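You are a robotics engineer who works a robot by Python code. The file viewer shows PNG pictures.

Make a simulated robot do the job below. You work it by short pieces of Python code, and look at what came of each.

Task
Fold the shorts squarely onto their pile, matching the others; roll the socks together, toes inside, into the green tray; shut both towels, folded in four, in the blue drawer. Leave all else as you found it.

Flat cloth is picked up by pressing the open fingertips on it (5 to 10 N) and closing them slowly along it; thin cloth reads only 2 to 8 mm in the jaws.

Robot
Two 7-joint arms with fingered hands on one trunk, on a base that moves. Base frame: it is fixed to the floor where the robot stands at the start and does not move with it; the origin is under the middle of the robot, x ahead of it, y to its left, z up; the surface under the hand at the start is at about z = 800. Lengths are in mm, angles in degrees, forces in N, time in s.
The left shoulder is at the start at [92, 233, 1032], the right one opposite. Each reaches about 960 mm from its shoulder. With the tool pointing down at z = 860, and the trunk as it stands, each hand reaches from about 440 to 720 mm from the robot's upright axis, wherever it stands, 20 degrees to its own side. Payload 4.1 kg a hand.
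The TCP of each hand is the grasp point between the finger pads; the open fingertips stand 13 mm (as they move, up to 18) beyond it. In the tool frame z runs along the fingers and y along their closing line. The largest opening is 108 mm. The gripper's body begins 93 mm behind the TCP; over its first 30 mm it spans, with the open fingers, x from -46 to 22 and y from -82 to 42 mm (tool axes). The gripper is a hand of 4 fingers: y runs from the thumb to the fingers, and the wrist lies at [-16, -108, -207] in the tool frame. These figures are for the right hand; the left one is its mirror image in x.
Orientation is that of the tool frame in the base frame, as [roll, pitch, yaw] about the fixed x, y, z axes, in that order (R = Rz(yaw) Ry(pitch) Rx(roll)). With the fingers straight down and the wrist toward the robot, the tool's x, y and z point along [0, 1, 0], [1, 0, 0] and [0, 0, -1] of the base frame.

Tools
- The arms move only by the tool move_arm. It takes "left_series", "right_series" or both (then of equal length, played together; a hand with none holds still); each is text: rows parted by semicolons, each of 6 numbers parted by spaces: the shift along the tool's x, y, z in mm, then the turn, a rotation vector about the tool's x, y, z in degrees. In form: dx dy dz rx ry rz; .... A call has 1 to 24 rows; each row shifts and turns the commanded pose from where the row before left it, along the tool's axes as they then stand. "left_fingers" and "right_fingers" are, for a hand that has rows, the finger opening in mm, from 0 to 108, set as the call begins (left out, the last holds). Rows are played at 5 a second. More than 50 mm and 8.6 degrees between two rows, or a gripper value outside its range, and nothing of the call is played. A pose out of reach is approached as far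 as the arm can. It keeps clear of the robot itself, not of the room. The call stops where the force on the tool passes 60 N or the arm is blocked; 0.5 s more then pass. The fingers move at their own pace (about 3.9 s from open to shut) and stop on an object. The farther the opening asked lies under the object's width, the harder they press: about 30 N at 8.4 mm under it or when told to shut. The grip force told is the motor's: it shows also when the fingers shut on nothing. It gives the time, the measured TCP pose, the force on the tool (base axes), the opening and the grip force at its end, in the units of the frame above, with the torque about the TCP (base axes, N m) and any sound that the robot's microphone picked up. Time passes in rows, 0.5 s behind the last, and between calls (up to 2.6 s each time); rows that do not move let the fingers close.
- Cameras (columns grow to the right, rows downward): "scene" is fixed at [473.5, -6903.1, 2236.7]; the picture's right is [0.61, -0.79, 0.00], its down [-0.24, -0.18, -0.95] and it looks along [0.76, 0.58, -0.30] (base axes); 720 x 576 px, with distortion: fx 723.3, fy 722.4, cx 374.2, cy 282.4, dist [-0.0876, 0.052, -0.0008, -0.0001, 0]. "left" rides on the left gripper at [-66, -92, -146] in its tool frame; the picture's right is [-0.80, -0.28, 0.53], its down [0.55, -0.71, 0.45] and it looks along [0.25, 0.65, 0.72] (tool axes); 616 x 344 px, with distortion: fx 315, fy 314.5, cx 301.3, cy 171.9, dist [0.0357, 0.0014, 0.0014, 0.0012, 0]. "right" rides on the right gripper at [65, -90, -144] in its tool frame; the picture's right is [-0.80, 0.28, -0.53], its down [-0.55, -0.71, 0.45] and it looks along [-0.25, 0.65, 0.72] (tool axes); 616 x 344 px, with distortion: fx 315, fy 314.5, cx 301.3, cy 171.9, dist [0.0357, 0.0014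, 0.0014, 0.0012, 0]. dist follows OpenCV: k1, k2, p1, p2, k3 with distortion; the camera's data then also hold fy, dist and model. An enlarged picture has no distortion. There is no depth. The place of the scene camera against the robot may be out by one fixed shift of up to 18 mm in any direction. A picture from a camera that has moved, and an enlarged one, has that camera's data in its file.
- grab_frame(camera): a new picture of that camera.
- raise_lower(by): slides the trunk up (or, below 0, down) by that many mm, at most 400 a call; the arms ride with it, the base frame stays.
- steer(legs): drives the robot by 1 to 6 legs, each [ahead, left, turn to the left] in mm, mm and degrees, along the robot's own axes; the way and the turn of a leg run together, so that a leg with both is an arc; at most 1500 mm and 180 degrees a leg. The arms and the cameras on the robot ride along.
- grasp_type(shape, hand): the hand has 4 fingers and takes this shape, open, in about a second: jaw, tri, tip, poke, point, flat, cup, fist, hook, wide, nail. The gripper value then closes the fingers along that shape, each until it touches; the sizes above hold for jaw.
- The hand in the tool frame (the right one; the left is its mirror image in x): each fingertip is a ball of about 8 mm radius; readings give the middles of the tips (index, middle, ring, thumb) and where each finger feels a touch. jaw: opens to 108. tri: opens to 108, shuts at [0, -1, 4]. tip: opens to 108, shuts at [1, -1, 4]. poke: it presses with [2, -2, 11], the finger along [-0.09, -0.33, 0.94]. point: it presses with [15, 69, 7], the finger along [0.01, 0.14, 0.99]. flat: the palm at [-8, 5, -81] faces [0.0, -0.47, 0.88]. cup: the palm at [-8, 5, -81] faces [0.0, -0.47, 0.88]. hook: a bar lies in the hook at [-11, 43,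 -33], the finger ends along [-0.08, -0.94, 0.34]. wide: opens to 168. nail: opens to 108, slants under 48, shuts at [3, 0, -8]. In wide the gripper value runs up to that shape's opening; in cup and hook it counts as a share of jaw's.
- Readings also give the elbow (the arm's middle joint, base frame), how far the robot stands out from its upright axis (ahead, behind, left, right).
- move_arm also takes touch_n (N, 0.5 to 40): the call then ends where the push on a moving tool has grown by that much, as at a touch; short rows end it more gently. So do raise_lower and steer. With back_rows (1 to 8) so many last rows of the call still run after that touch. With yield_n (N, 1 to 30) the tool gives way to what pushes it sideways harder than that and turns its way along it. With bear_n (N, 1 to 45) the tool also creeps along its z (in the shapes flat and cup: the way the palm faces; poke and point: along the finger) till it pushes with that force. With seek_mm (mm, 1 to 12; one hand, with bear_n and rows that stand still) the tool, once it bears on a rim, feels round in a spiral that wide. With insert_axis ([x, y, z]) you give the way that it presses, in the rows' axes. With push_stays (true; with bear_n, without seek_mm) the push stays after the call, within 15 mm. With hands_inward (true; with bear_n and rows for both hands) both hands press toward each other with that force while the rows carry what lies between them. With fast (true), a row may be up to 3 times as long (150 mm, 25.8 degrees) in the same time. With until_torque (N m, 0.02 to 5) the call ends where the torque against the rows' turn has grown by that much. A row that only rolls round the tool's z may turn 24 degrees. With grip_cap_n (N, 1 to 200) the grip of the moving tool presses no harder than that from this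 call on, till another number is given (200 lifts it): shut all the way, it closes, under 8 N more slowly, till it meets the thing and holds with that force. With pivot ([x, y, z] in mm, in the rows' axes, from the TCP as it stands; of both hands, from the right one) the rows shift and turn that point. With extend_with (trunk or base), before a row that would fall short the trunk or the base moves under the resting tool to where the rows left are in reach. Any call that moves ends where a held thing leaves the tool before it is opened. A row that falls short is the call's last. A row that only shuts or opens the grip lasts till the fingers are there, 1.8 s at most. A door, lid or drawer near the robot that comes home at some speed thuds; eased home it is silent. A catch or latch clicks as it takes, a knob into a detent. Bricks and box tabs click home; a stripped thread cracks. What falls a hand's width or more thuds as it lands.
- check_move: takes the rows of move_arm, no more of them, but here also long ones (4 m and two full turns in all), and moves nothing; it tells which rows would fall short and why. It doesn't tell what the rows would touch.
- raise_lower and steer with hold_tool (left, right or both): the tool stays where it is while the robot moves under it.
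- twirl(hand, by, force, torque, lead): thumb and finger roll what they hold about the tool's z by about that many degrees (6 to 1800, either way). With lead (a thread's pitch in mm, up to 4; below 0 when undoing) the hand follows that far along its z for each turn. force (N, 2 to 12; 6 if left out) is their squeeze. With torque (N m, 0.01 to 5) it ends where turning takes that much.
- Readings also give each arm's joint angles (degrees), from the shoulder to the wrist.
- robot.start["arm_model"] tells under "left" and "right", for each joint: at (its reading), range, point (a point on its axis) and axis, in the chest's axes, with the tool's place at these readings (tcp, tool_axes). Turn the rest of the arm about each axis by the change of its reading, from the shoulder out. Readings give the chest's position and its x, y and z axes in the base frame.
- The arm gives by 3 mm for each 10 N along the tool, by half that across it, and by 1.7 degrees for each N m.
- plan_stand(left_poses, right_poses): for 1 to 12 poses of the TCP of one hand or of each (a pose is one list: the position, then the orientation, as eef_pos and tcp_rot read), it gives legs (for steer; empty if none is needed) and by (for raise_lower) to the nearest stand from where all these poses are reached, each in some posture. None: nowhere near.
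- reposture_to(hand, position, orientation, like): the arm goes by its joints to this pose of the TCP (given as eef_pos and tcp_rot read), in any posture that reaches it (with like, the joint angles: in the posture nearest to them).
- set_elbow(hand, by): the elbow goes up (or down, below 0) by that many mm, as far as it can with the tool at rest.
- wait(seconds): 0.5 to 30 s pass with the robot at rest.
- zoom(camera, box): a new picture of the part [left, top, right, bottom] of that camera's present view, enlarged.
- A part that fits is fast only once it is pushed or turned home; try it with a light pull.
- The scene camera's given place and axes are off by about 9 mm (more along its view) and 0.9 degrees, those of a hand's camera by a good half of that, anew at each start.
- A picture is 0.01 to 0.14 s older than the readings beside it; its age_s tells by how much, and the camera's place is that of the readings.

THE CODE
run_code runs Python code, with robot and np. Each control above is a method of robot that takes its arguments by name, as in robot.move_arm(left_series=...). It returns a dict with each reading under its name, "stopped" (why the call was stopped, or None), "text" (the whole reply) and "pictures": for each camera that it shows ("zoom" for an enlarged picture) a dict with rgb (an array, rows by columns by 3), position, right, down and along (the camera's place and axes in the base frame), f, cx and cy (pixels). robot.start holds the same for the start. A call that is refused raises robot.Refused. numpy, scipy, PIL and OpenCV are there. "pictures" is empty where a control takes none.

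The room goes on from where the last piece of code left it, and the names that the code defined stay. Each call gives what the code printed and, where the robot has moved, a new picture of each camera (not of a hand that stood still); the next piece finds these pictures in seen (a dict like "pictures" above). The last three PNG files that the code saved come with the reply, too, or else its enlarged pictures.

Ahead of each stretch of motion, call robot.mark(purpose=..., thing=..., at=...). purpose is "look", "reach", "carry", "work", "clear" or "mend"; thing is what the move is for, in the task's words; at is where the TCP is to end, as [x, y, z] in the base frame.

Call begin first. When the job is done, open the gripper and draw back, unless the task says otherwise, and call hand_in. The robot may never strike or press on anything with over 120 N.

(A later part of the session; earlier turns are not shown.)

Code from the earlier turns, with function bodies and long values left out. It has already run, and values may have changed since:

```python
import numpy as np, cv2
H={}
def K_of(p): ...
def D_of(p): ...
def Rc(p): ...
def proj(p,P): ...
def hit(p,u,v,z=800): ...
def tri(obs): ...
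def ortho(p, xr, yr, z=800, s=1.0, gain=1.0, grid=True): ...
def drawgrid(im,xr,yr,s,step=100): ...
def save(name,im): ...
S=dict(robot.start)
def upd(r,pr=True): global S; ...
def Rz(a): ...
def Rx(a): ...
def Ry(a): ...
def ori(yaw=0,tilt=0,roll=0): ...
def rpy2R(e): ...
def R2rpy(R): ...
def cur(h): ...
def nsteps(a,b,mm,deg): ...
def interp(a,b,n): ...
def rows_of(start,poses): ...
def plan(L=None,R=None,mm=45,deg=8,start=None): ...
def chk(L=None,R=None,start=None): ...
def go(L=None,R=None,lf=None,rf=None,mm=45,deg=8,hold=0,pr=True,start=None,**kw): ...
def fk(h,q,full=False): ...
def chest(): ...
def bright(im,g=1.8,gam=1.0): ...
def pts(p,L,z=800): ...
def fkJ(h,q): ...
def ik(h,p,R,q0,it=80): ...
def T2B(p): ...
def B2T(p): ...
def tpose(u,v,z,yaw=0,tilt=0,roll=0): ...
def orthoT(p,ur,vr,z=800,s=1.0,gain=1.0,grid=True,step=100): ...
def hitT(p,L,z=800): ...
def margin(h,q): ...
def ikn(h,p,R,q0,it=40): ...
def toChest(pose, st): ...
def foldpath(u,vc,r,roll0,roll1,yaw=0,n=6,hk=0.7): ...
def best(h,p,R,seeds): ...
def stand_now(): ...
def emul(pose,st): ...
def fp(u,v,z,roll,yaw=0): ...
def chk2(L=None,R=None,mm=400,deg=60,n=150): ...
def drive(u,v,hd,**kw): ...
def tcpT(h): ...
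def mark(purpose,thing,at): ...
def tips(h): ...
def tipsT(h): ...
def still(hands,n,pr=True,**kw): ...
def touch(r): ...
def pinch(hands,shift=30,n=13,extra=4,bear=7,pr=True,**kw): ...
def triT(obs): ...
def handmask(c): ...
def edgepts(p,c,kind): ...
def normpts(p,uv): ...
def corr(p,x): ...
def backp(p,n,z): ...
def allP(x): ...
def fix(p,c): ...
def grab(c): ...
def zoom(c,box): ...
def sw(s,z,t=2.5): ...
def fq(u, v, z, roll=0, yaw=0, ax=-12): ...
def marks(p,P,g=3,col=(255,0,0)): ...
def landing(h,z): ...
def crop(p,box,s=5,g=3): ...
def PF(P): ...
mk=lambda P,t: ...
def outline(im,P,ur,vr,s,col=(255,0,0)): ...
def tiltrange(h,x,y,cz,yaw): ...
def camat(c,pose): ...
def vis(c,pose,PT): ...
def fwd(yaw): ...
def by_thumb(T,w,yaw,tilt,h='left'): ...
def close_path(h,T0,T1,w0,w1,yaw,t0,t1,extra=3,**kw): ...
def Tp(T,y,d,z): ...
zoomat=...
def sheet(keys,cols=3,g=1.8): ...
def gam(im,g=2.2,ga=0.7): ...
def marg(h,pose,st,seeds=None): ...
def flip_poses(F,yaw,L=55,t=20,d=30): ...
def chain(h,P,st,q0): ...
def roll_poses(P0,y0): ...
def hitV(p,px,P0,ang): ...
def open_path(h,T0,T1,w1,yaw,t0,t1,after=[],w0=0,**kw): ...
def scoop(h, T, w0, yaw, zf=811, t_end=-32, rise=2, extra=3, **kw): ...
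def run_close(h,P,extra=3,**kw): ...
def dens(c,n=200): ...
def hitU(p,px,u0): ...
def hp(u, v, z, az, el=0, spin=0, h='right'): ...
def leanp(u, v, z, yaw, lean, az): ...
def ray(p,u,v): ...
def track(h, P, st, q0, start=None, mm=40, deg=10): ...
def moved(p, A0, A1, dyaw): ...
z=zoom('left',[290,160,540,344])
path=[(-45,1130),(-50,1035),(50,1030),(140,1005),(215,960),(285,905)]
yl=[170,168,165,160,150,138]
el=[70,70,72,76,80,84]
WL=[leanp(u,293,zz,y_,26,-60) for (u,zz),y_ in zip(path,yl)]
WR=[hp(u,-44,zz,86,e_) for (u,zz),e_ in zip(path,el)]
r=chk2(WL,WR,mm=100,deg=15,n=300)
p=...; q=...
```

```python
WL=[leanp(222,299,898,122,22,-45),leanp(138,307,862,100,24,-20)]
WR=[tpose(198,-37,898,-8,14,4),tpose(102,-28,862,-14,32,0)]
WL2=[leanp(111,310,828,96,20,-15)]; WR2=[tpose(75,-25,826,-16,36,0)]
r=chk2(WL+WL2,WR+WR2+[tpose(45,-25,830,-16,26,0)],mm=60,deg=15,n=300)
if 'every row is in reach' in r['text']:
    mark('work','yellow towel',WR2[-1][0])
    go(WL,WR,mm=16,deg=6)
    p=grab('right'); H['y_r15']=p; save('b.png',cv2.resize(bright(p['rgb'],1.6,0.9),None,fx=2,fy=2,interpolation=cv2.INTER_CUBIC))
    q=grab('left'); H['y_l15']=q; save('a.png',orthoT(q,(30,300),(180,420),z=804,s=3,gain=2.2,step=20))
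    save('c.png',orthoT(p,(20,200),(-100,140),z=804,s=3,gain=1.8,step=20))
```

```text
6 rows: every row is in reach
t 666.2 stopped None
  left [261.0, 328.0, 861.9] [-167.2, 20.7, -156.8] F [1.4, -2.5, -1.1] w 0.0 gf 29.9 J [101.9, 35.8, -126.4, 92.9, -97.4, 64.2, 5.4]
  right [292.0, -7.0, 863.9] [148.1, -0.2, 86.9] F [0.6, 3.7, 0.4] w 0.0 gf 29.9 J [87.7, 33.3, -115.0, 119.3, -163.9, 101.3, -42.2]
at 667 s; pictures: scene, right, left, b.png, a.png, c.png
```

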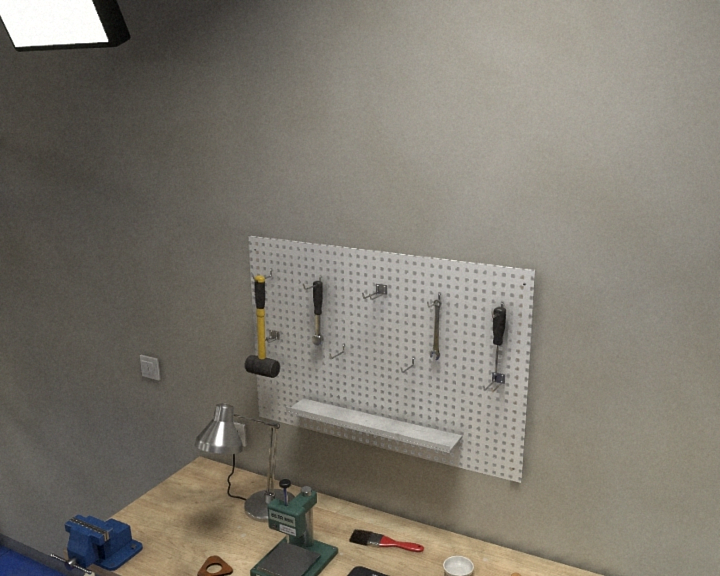

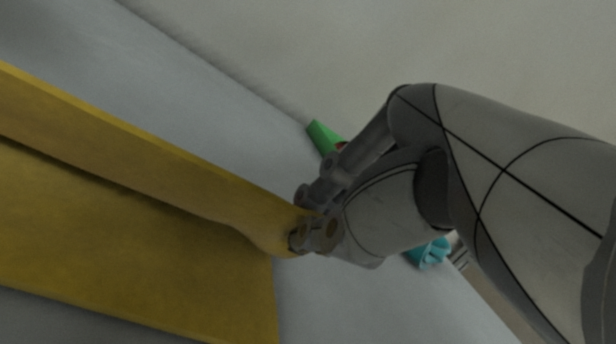

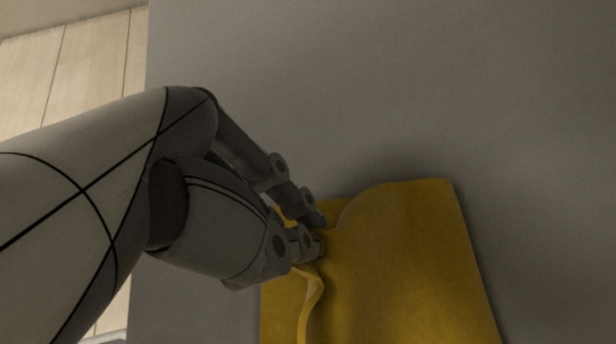

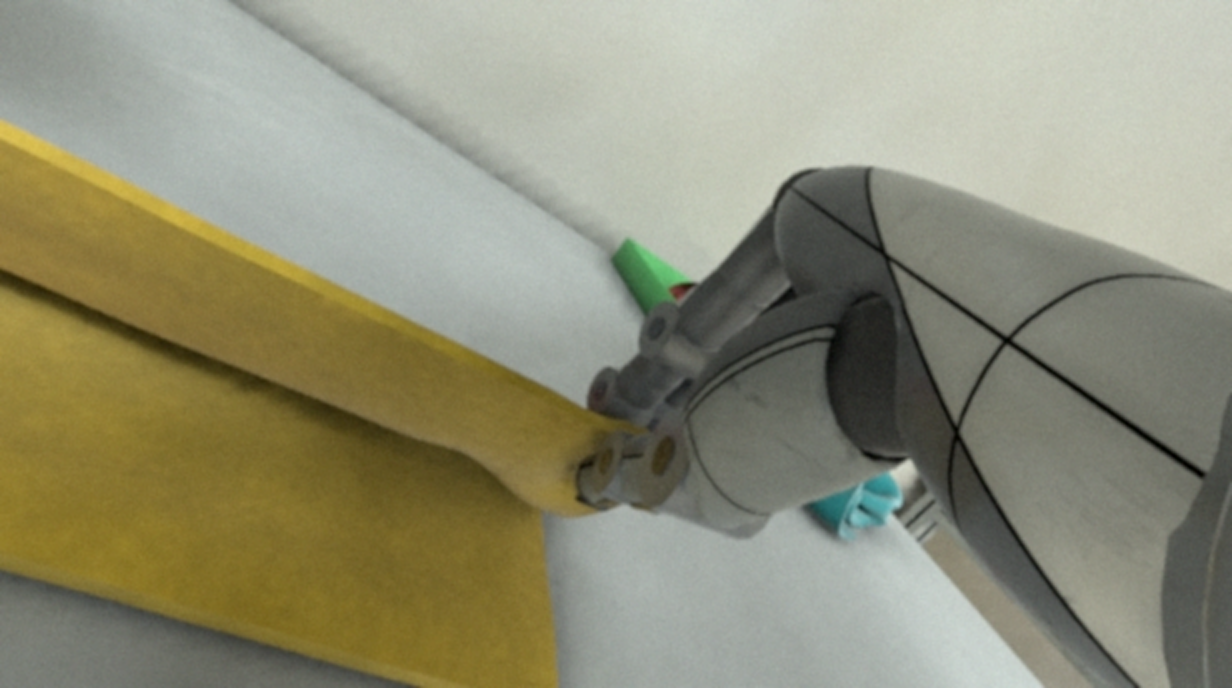

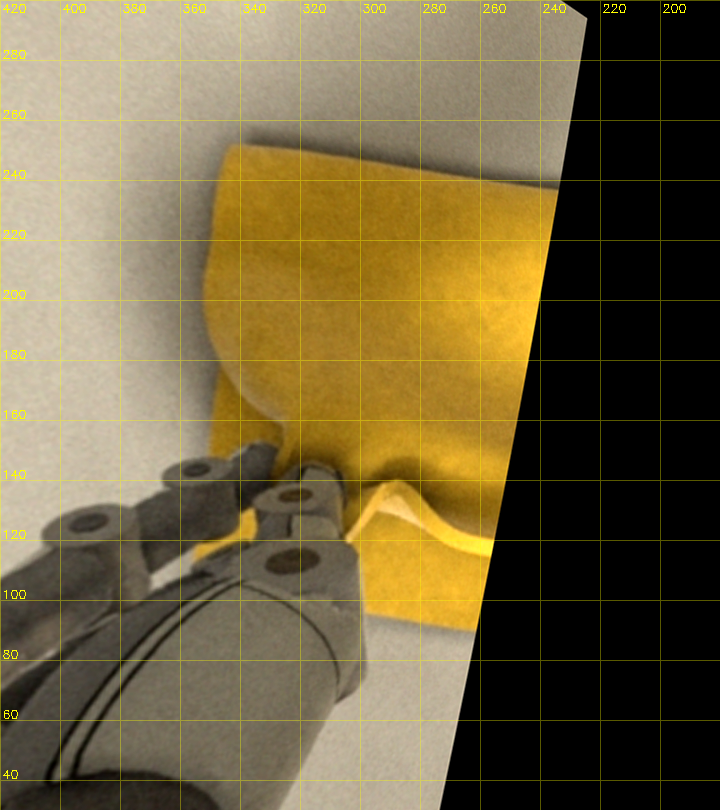

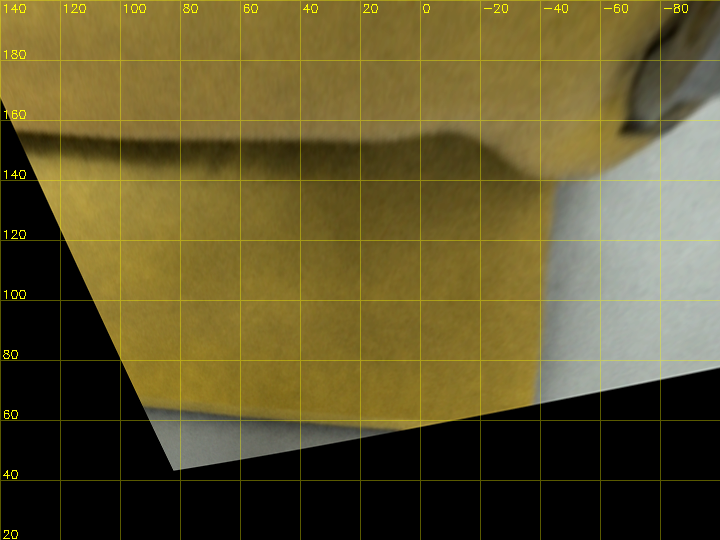

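```python
WL2=[leanp(118,310,842,97,18,-10),leanp(116,309,827,95,12,10)]; WR2=[tpose(76,-22,841,-15,35,0),tpose(73,-21,826,-15,36,0)]
go(WL2,WR2,mm=[12,8],deg=5); print(tipsT('left'),tipsT('right'))
q=grab('left'); save('a.png',cv2.resize(bright(q['rgb'][120:344,200:520],2.4,0.9),None,fx=3,fy=3,interpolation=cv2.INTER_CUBIC))
p=grab('right'); save('b.png',cv2.resize(bright(p['rgb'],1.8,0.9),None,fx=2,fy=2,interpolation=cv2.INTER_CUBIC))
```

```text
t 668.1 stopped None
  left [240.7, 326.3, 826.6] [179.0, 11.8, -164.1] F [1.2, -2.4, -1.9] w 0.0 gf 30.7 J [98.3, 27.5, -128.3, 84.3, -91.0, 73.3, -6.6]
  right [260.7, -6.7, 825.0] [144.1, -0.1, 86.1] F [1.1, 3.4, 2.0] w 0.0 gf 30.2 J [85.3, 23.0, -122.7, 116.3, -164.1, 109.5, -32.0]
[[125.6 317.7 822.7]
 [103.5 310.1 820.9]
 [ 90.  306.  820.4]
 [118.2 305.  823.2]] [[ 80.5 -13.  823.4]
 [ 78.2 -29.8 824.5]
 [ 65.7 -48.1 825.3]
 [ 69.1 -18.9 817.5]]
at 668 s; pictures: scene, right, left, a.png, b.png
```

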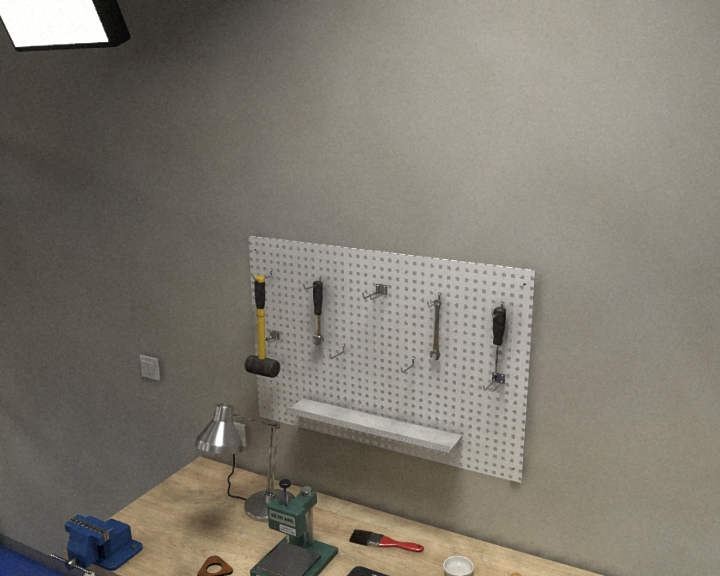

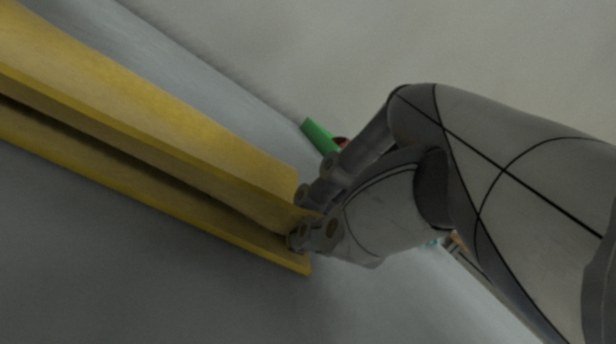

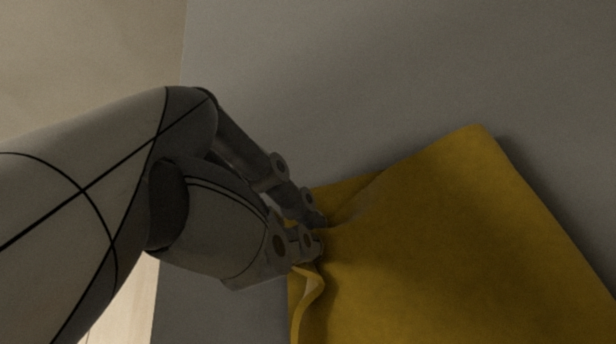

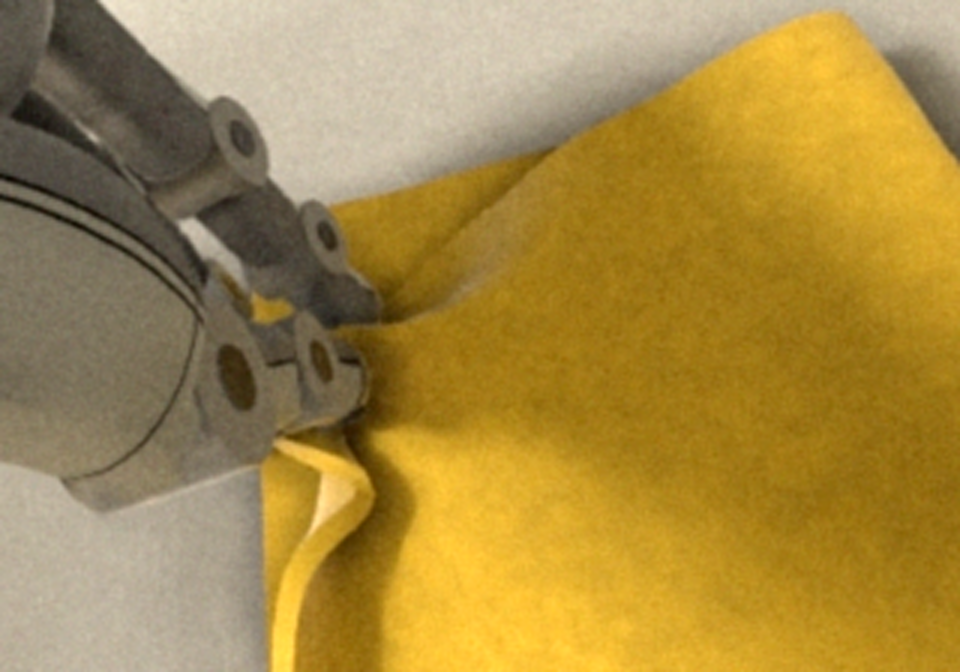

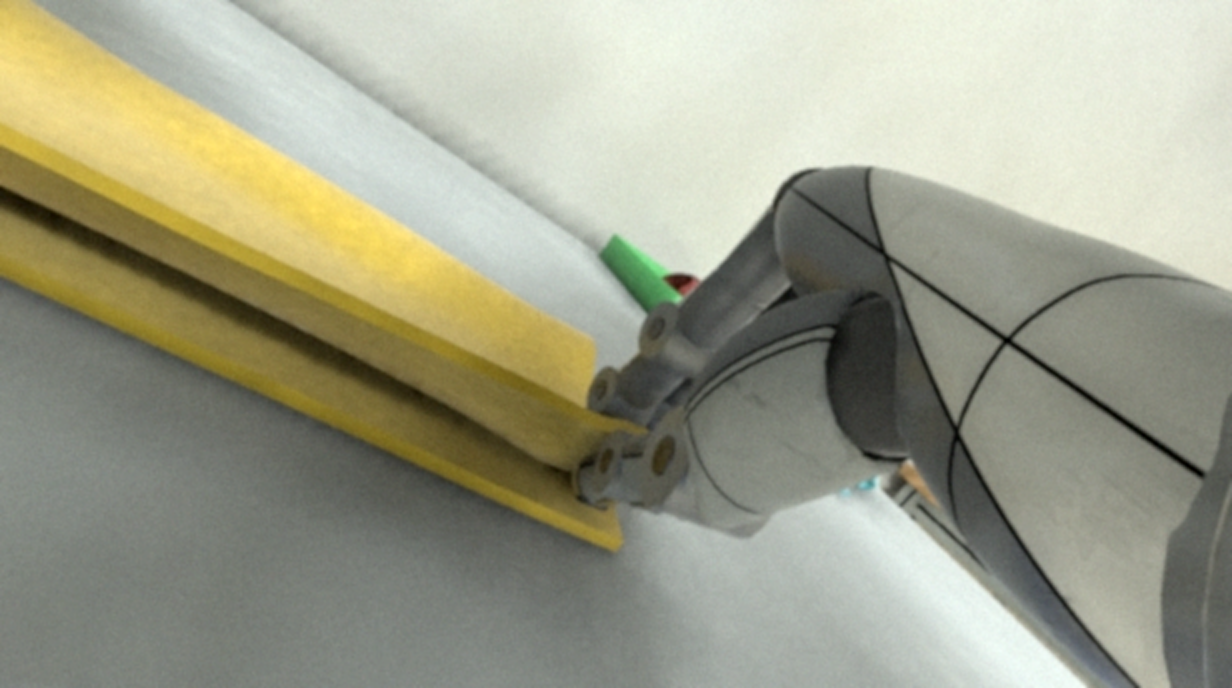

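```python
pL,RL=cur('left')
WL=[(pL+RL@np.array([0,24,-4]),RL),leanp(135,335,900,90,5,0),tpose(120,330,1010,50,-12)]
WR=[tpose(52,-16,833,-15,28),tpose(40,-20,890,-12,12),tpose(90,-40,1010,-5,-15)]
r=chk2(WL,WR,mm=60,deg=15,n=300)
if 'every row is in reach' in r['text']:
    mark('clear','yellow towel',WR[-1][0])
    go(WL,WR,lf=52,rf=46,mm=[2.8,20,32],deg=8)
    p=grab('right'); H['y_r16']=p; q=grab('left'); H['y_l16']=q
    save('a.png',np.hstack([orthoT(q,(20,300),(130,400),z=810,s=2.2,gain=2.2,step=50),orthoT(p,(20,300),(-90,180),z=810,s=2.2,gain=1.6,step=50)]))
```

```text
6 rows: every row is in reach
t 673.0 stopped None
  left [241.5, 345.9, 1009.6] [-168.2, 0.0, 150.9] F [1.5, -0.4, -1.3] w 53.2 gf 0.1 J [112.0, 56.1, -117.9, 99.7, -90.9, 67.5, -68.0]
  right [281.8, -21.6, 1010.5] [-165.1, 0.1, 96.1] F [0.2, -0.6, 0.5] w 45.4 gf 0.0 J [113.5, 57.0, -117.8, 105.5, -90.5, 50.8, -105.2]
at 673 s; pictures: scene, right, left, a.png
```

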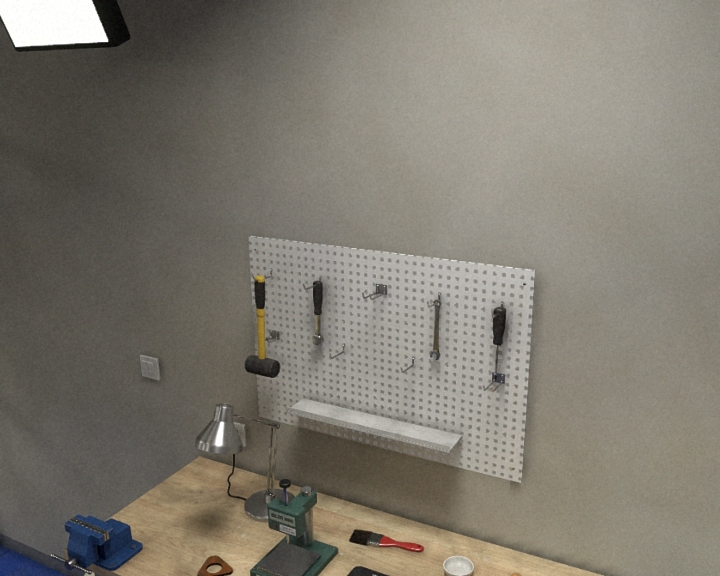

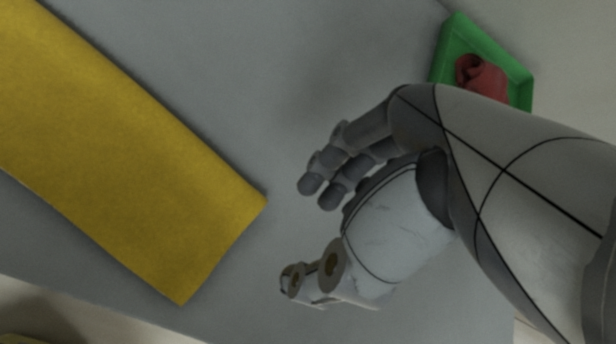

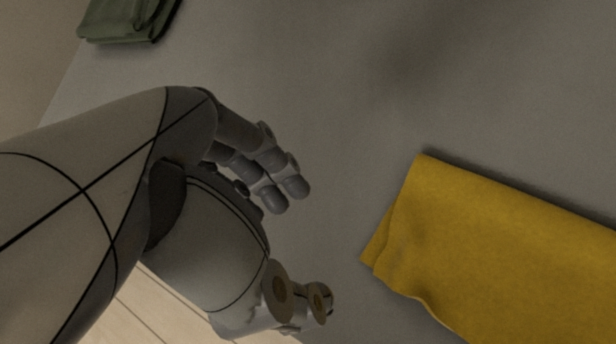

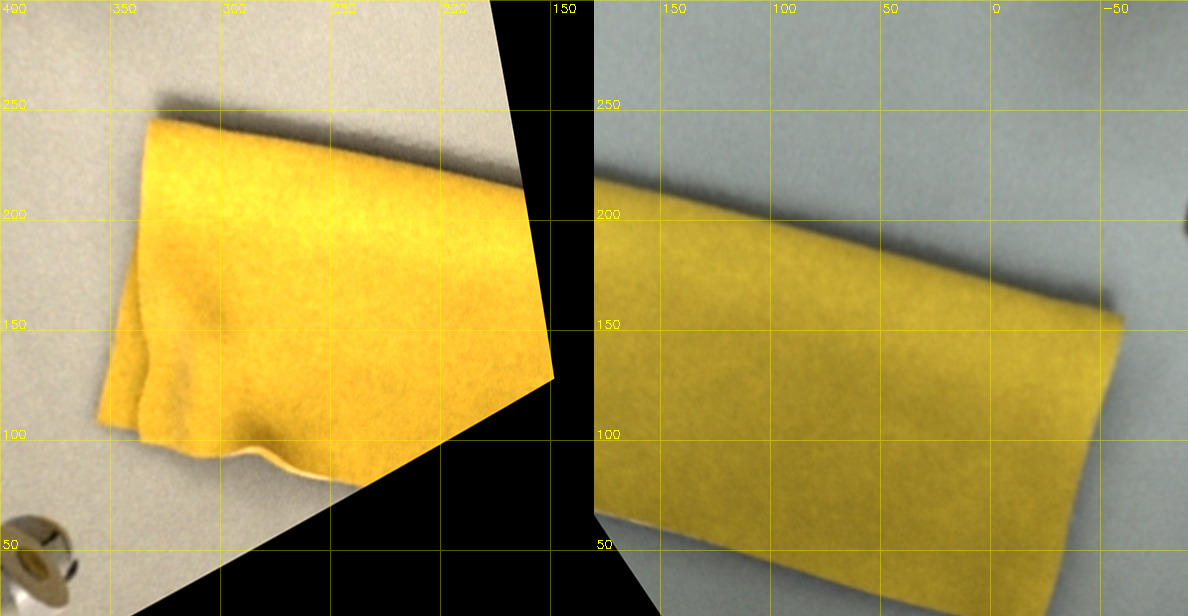

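```python
z=zoom('right',[60,170,300,320]); save('a.png',cv2.resize(bright(z['rgb'],1.8,0.9),None,fx=2,fy=2,interpolation=cv2.INTER_CUBIC))
z=zoom('left',[340,140,520,344]); save('b.png',cv2.resize(bright(z['rgb'],2.0,0.9),None,fx=2,fy=2,interpolation=cv2.INTER_CUBIC))
save('c.png',orthoT(H['teal_l'],(230,500),(-540,-230),z=820,s=3,gain=2.6,step=50))
print(hitT(H['y_r16'],[(182,306),(268,199)],808),hitT(H['y_l16'],[(359,259),(372,272),(419,153)],808))
```

```text
[[ 12.5 -22.5 808. ]
 [158.3 -61.2 808. ]] [[108.  356.1 808. ]
 [100.6 337.5 808. ]
 [246.6 331.  808. ]]
at 673 s; pictures: a.png, b.png, c.png
```

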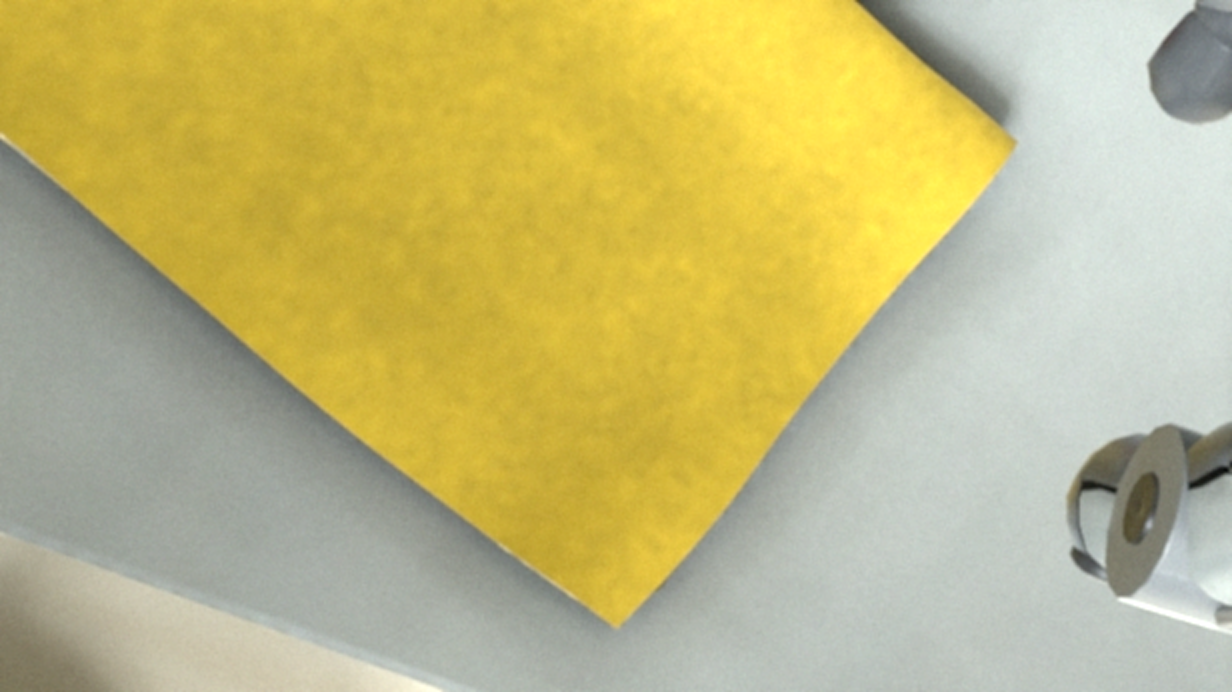

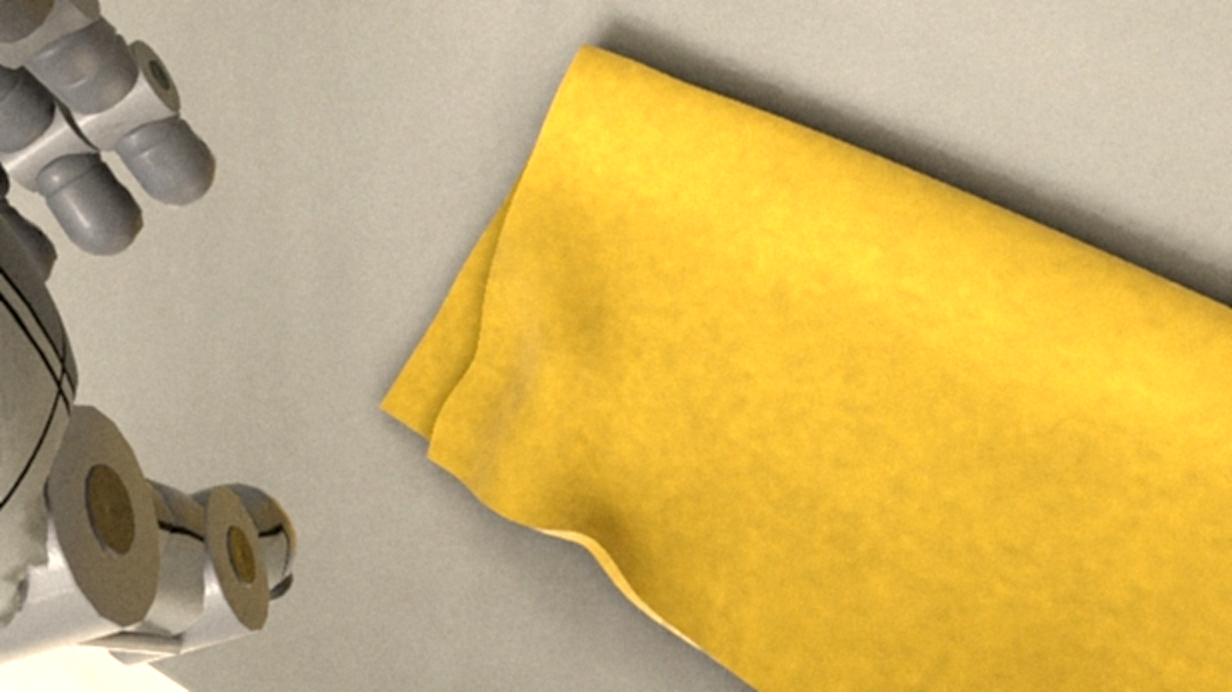

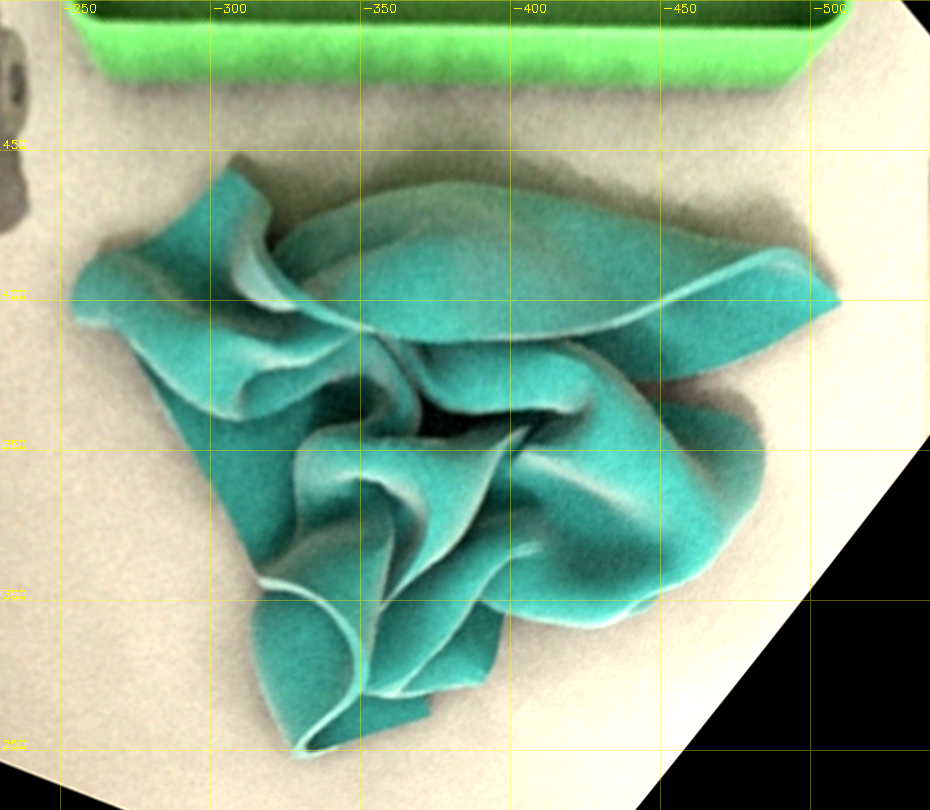

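```python
def around(p,PT,half=75,g=2.0,size=600):
    uv=proj(p,T2B(PT))[0]; d=np.linalg.norm(T2B(PT)-np.array(p['position'])); f=K_of(p)[0,0]; r=half*f/d
    M=np.array([[size/(2*r),0,-(uv[0]-r)*size/(2*r)],[0,size/(2*r),-(uv[1]-r)*size/(2*r)]])
    return cv2.warpAffine(bright(p['rgb'],g,0.8),M,(size,size),flags=cv2.INTER_CUBIC)
ks=[]
for k,p in H.items():
    uv=proj(p,T2B([420,-295,815]))[0]; d=np.linalg.norm(T2B([420,-295,815])-np.array(p['position']))
    if 5<uv[0]<611 and 5<uv[1]<339: ks.append((round(d/K_of(p)[0,0],2),k,B2T(p['position']).round(0).tolist()))
print(sorted(ks)[:16])
sel=['teal_lz','l0','l1','c2_l15','r1','c2_zr14']
ims=[around(H[k],[420,-295,815],70,2.4 if 'l' in k[:5] and k!='c2_zr14' else 1.8,410) for k in sel]
save('a.png',np.vstack([np.hstack(ims[:3]),np.hstack(ims[3:])]))
```

```text
[(np.float64(0.67), 'teal_z2', [-263.0, -437.0, 1170.0]), (np.float64(0.68), 'c2_zr14', [-263.0, -437.0, 1170.0]), (np.float64(1.01), 'teal_lz', [297.0, -342.0, 1187.0]), (np.float64(1.03), 'c2_l12', [297.0, -443.0, 1077.0]), (np.float64(1.23), 'c2_l1', [684.0, -495.0, 1019.0]), (np.float64(1.25), 'teal_l', [297.0, -342.0, 1187.0]), (np.float64(1.43), 'c2_l15', [40.0, -325.0, 1058.0]), (np.float64(1.46), 'y_r14', [185.0, 14.0, 1062.0]), (np.float64(1.49), 'y_r11', [158.0, 2.0, 1064.0]), (np.float64(1.85), 'y_r12', [-42.0, 44.0, 921.0]), (np.float64(1.91), 'l1', [262.0, -144.0, 1374.0]), (np.float64(1.92), 'r19', [54.0, -446.0, 1273.0]), (np.float64(1.93), 'y_r15', [-44.0, 81.0, 936.0]), (np.float64(1.94), 'c2_r2', [-72.0, -352.0, 1171.0]), (np.float64(1.94), 'c2_r3', [-72.0, -353.0, 1170.0]), (np.float64(1.94), 'c2_r4', [-72.0, -353.0, 1170.0])]
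at 673 s; pictures: a.png
```

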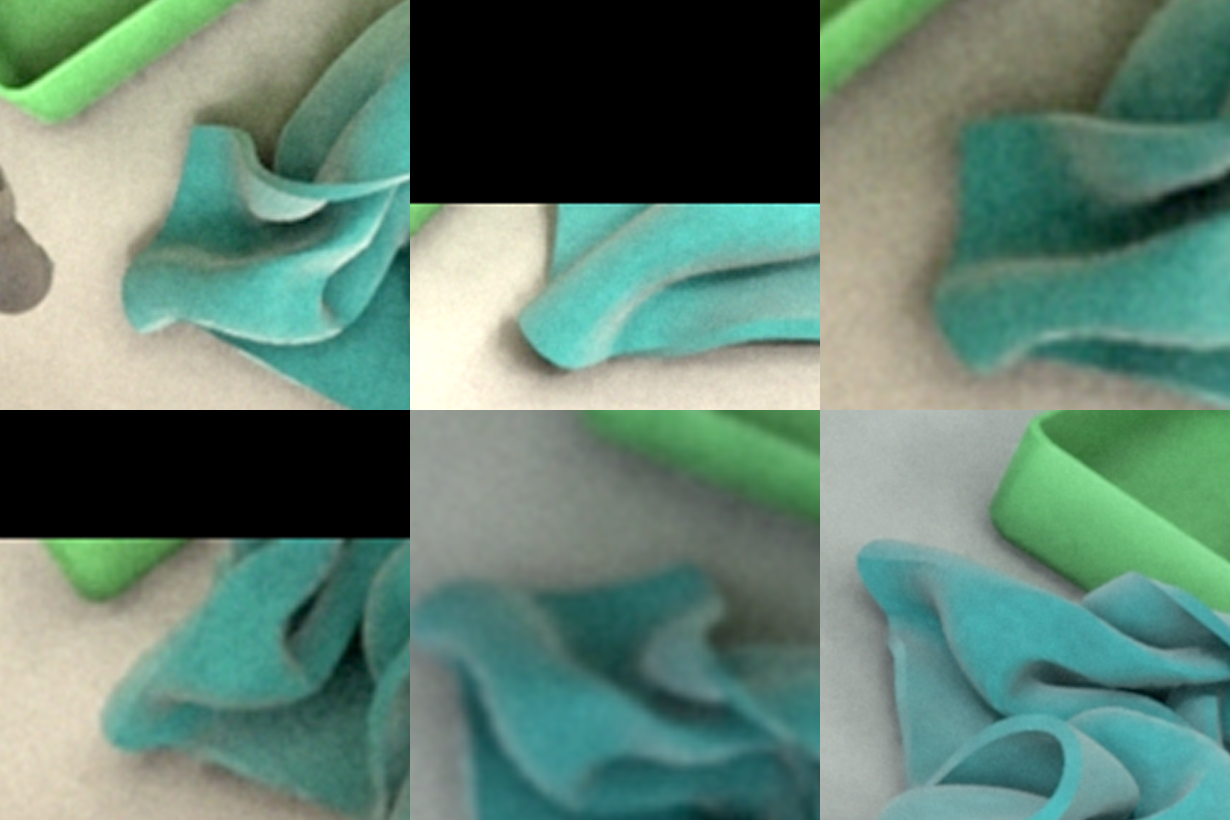

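```python
S3=(-470,-300,0,1220)
for P in [tpose(405,-490,817,0),tpose(405,-490,817,-15),tpose(385,-500,900,0,-4)]:
    b=marg('right',P,S3); print(b[0],None if b[1] is None else b[1].round(0))
print(vis('right',tpose(385,-500,905,0,-4),[(399,-512,810),(373,-455,805),(415,-490,830),(410,-440,840)]))
mark('reach','teal towel',T2B([405,-490,817]))
r=drive(-470,-300,0)
print(tcpT('left'),tcpT('right'))
H['t_r0']=grab('right'); H['t_l0']=grab('left')
PLv=hp(20,-90,1060,-100,22,0,'left')
r=chk2([PLv],[tpose(380,-510,910,0,-4)],mm=40,deg=10,n=300)
save('a.png',np.vstack([cv2.resize(bright(H[k]['rgb'],2.0,0.8),None,fx=1.7,fy=1.7,interpolation=cv2.INTER_CUBIC) for k in ['t_l0','t_r0']]))
```

```text
-1 None
8.318826085547181 [  76.   18. -102.   10.  -81.   38. -149.]
10.427107767418619 [  83.   33. -102.   33.  -75.   41. -162.]
[(267, 246, ''), (192, 241, ''), (263, 211, ''), (212, 179, '')]
drive None [-474.2 -302.2    0.  1219.7]
[ 131.4  -89.  1009.9] [ 100.3 -457.1 1010. ]
    9 rows: every row is in reach
at 676 s; pictures: scene, right, left, a.png
```

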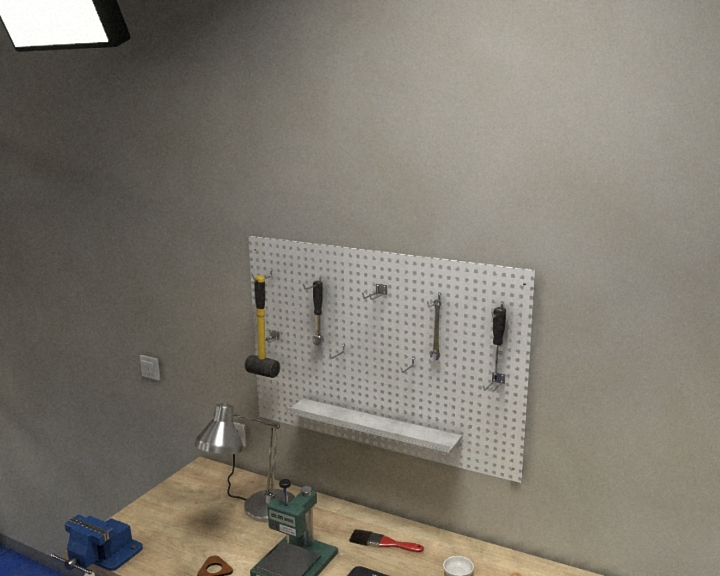

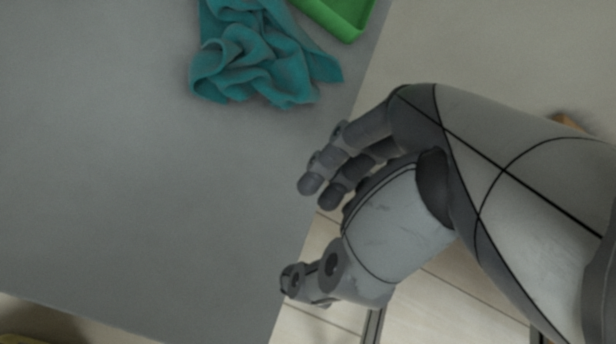

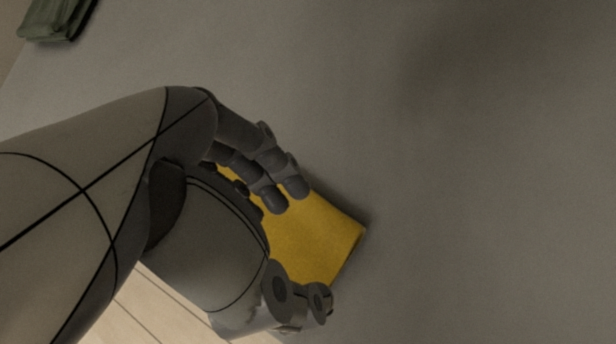

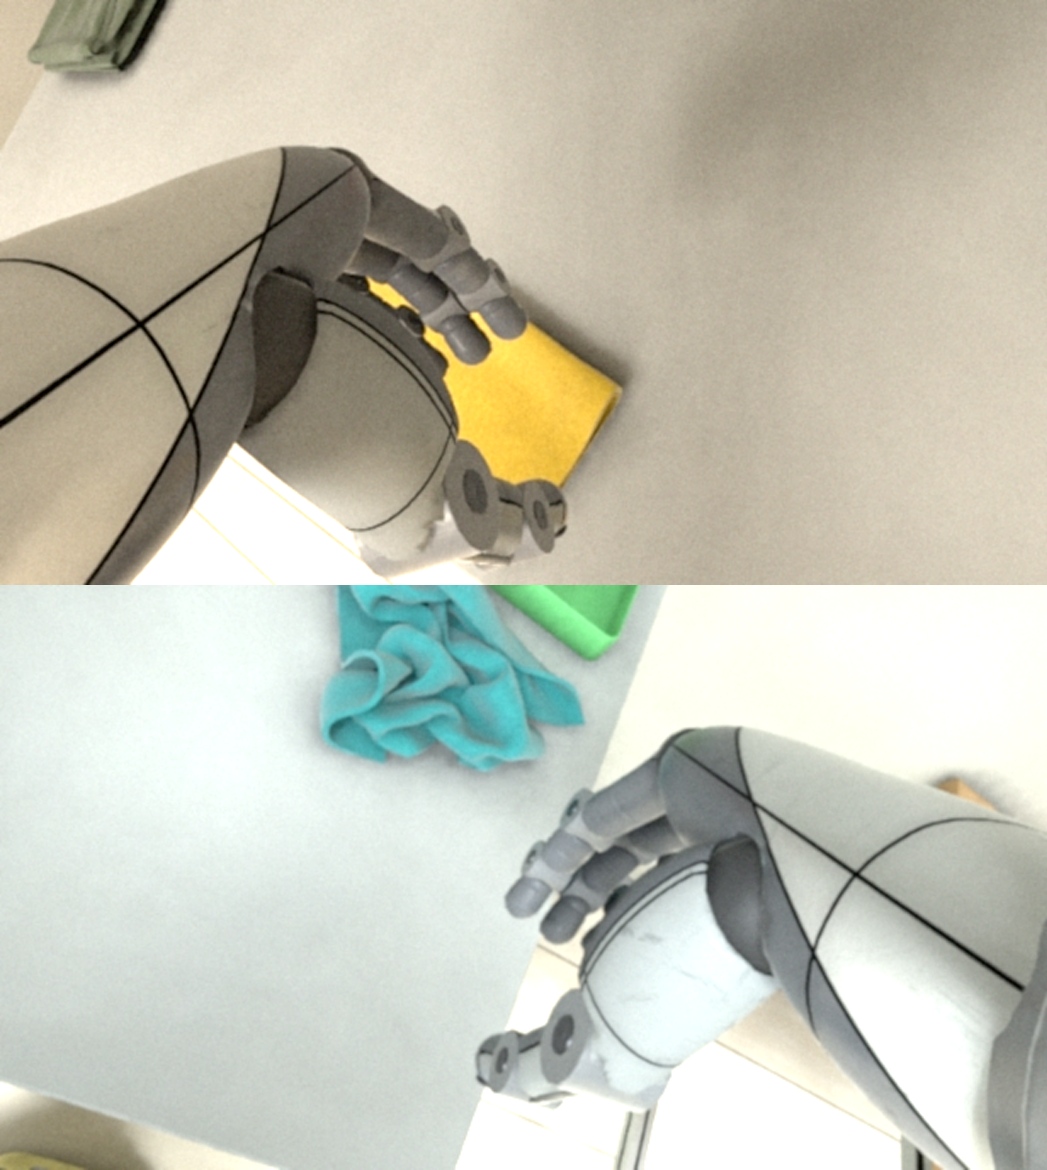

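```python
go([PLv],[tpose(385,-505,905,-4,4)],lf=44,rf=36,mm=30,deg=8)
z=zoomat('right',(395,-480,815),75); H['t_zr1']=z; H['t_r1']=grab('right'); H['t_l1']=grab('left')
save('a.png',cv2.resize(bright(z['rgb'],2.2,0.8),None,fx=2,fy=2,interpolation=cv2.INTER_CUBIC))
save('b.png',orthoT(H['t_r1'],(340,470),(-540,-400),z=815,s=5,gain=2.2,step=20))
```

```text
t 679.8 stopped None
  left [223.0, -83.9, 1059.8] [179.7, 68.3, 90.8] F [-0.2, 2.6, -1.2] w 45.1 gf 0.1 J [7.6, 71.9, -20.0, 114.2, -48.7, 31.9, -171.9]
  right [660.4, -422.4, 905.3] [176.0, 0.2, 96.8] F [1.6, 0.9, 0.5] w 35.8 gf 0.1 J [88.5, 37.6, -110.4, 47.6, -90.2, 32.2, -135.0]
at 680 s; pictures: scene, right, left, a.png, b.png
```

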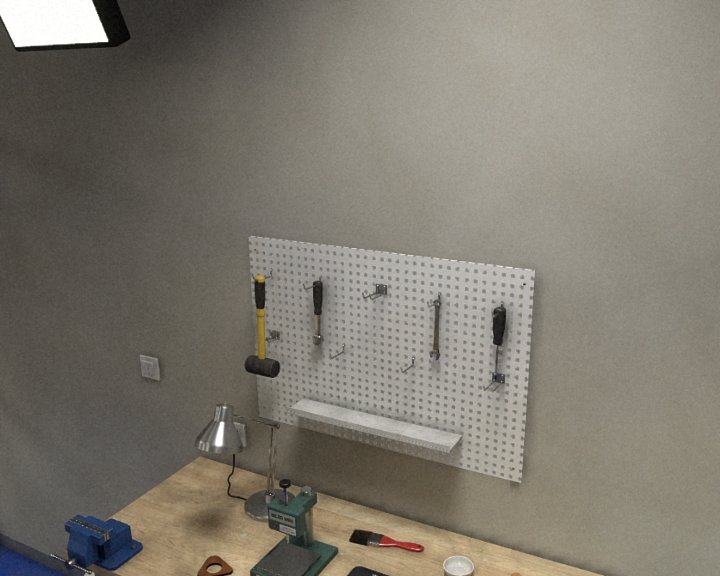

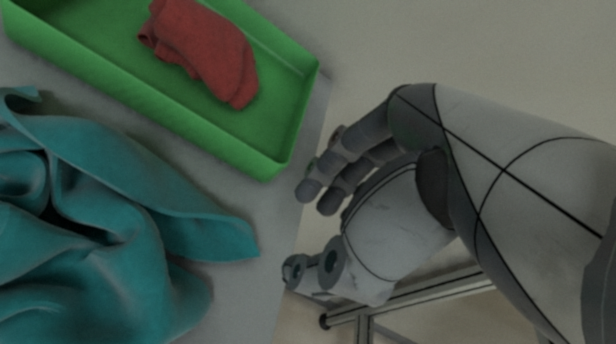

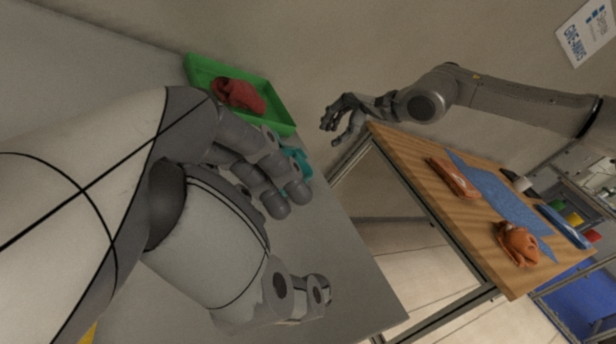

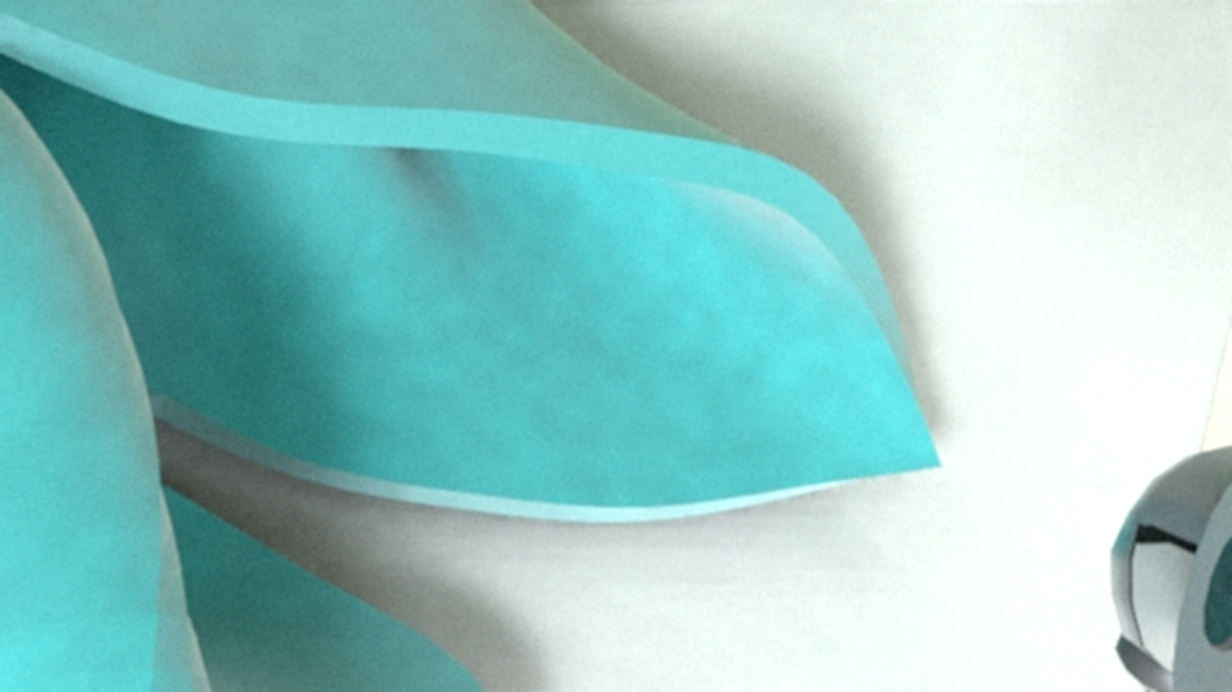

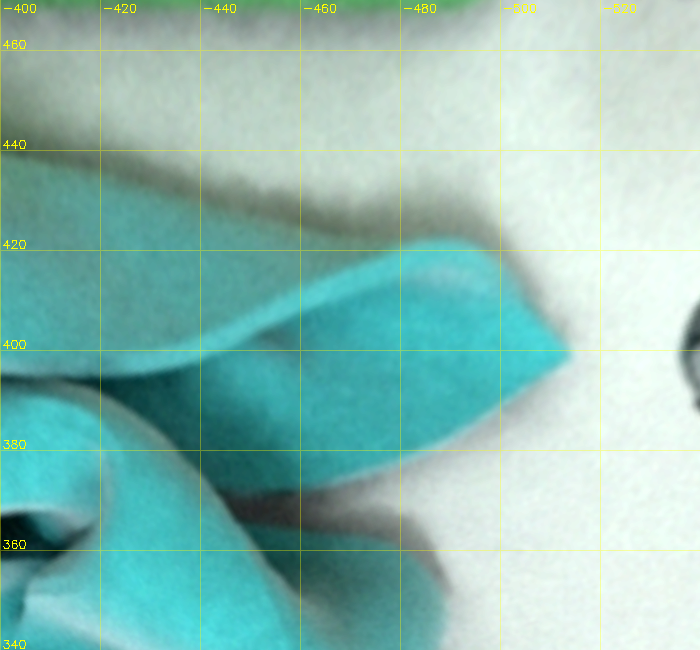

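```python
G=tpose(404,-491,819,-8,6)
r=chk2(None,[tpose(402,-492,855,-8,6),G],mm=40,n=300)
if 'every row is in reach' in r['text']:
    mark('reach','teal towel',G[0])
    go(None,[tpose(403,-492,858,-8,6),G],rf=42,mm=[20,13],pr=False); print(tipsT('right'),S['right_contact_force'],S['right_joint angles'])
    z=zoomat('right',(400,-490,812),110); save('a.png',cv2.resize(bright(z['rgb'],2.4,0.8),None,fx=2,fy=2,interpolation=cv2.INTER_CUBIC))
```

```text
3 rows: every row is in reach
[[ 434.2 -486.3  817.8]
 [ 431.9 -504.4  819. ]
 [ 429.3 -522.4  821.6]
 [ 375.1 -489.   813. ]] [1.8, 0.2, 0.4] [79.9, 26.5, -110.1, 30.9, -91.6, 27.8, -133.6]
at 682 s; pictures: scene, right, a.png
```

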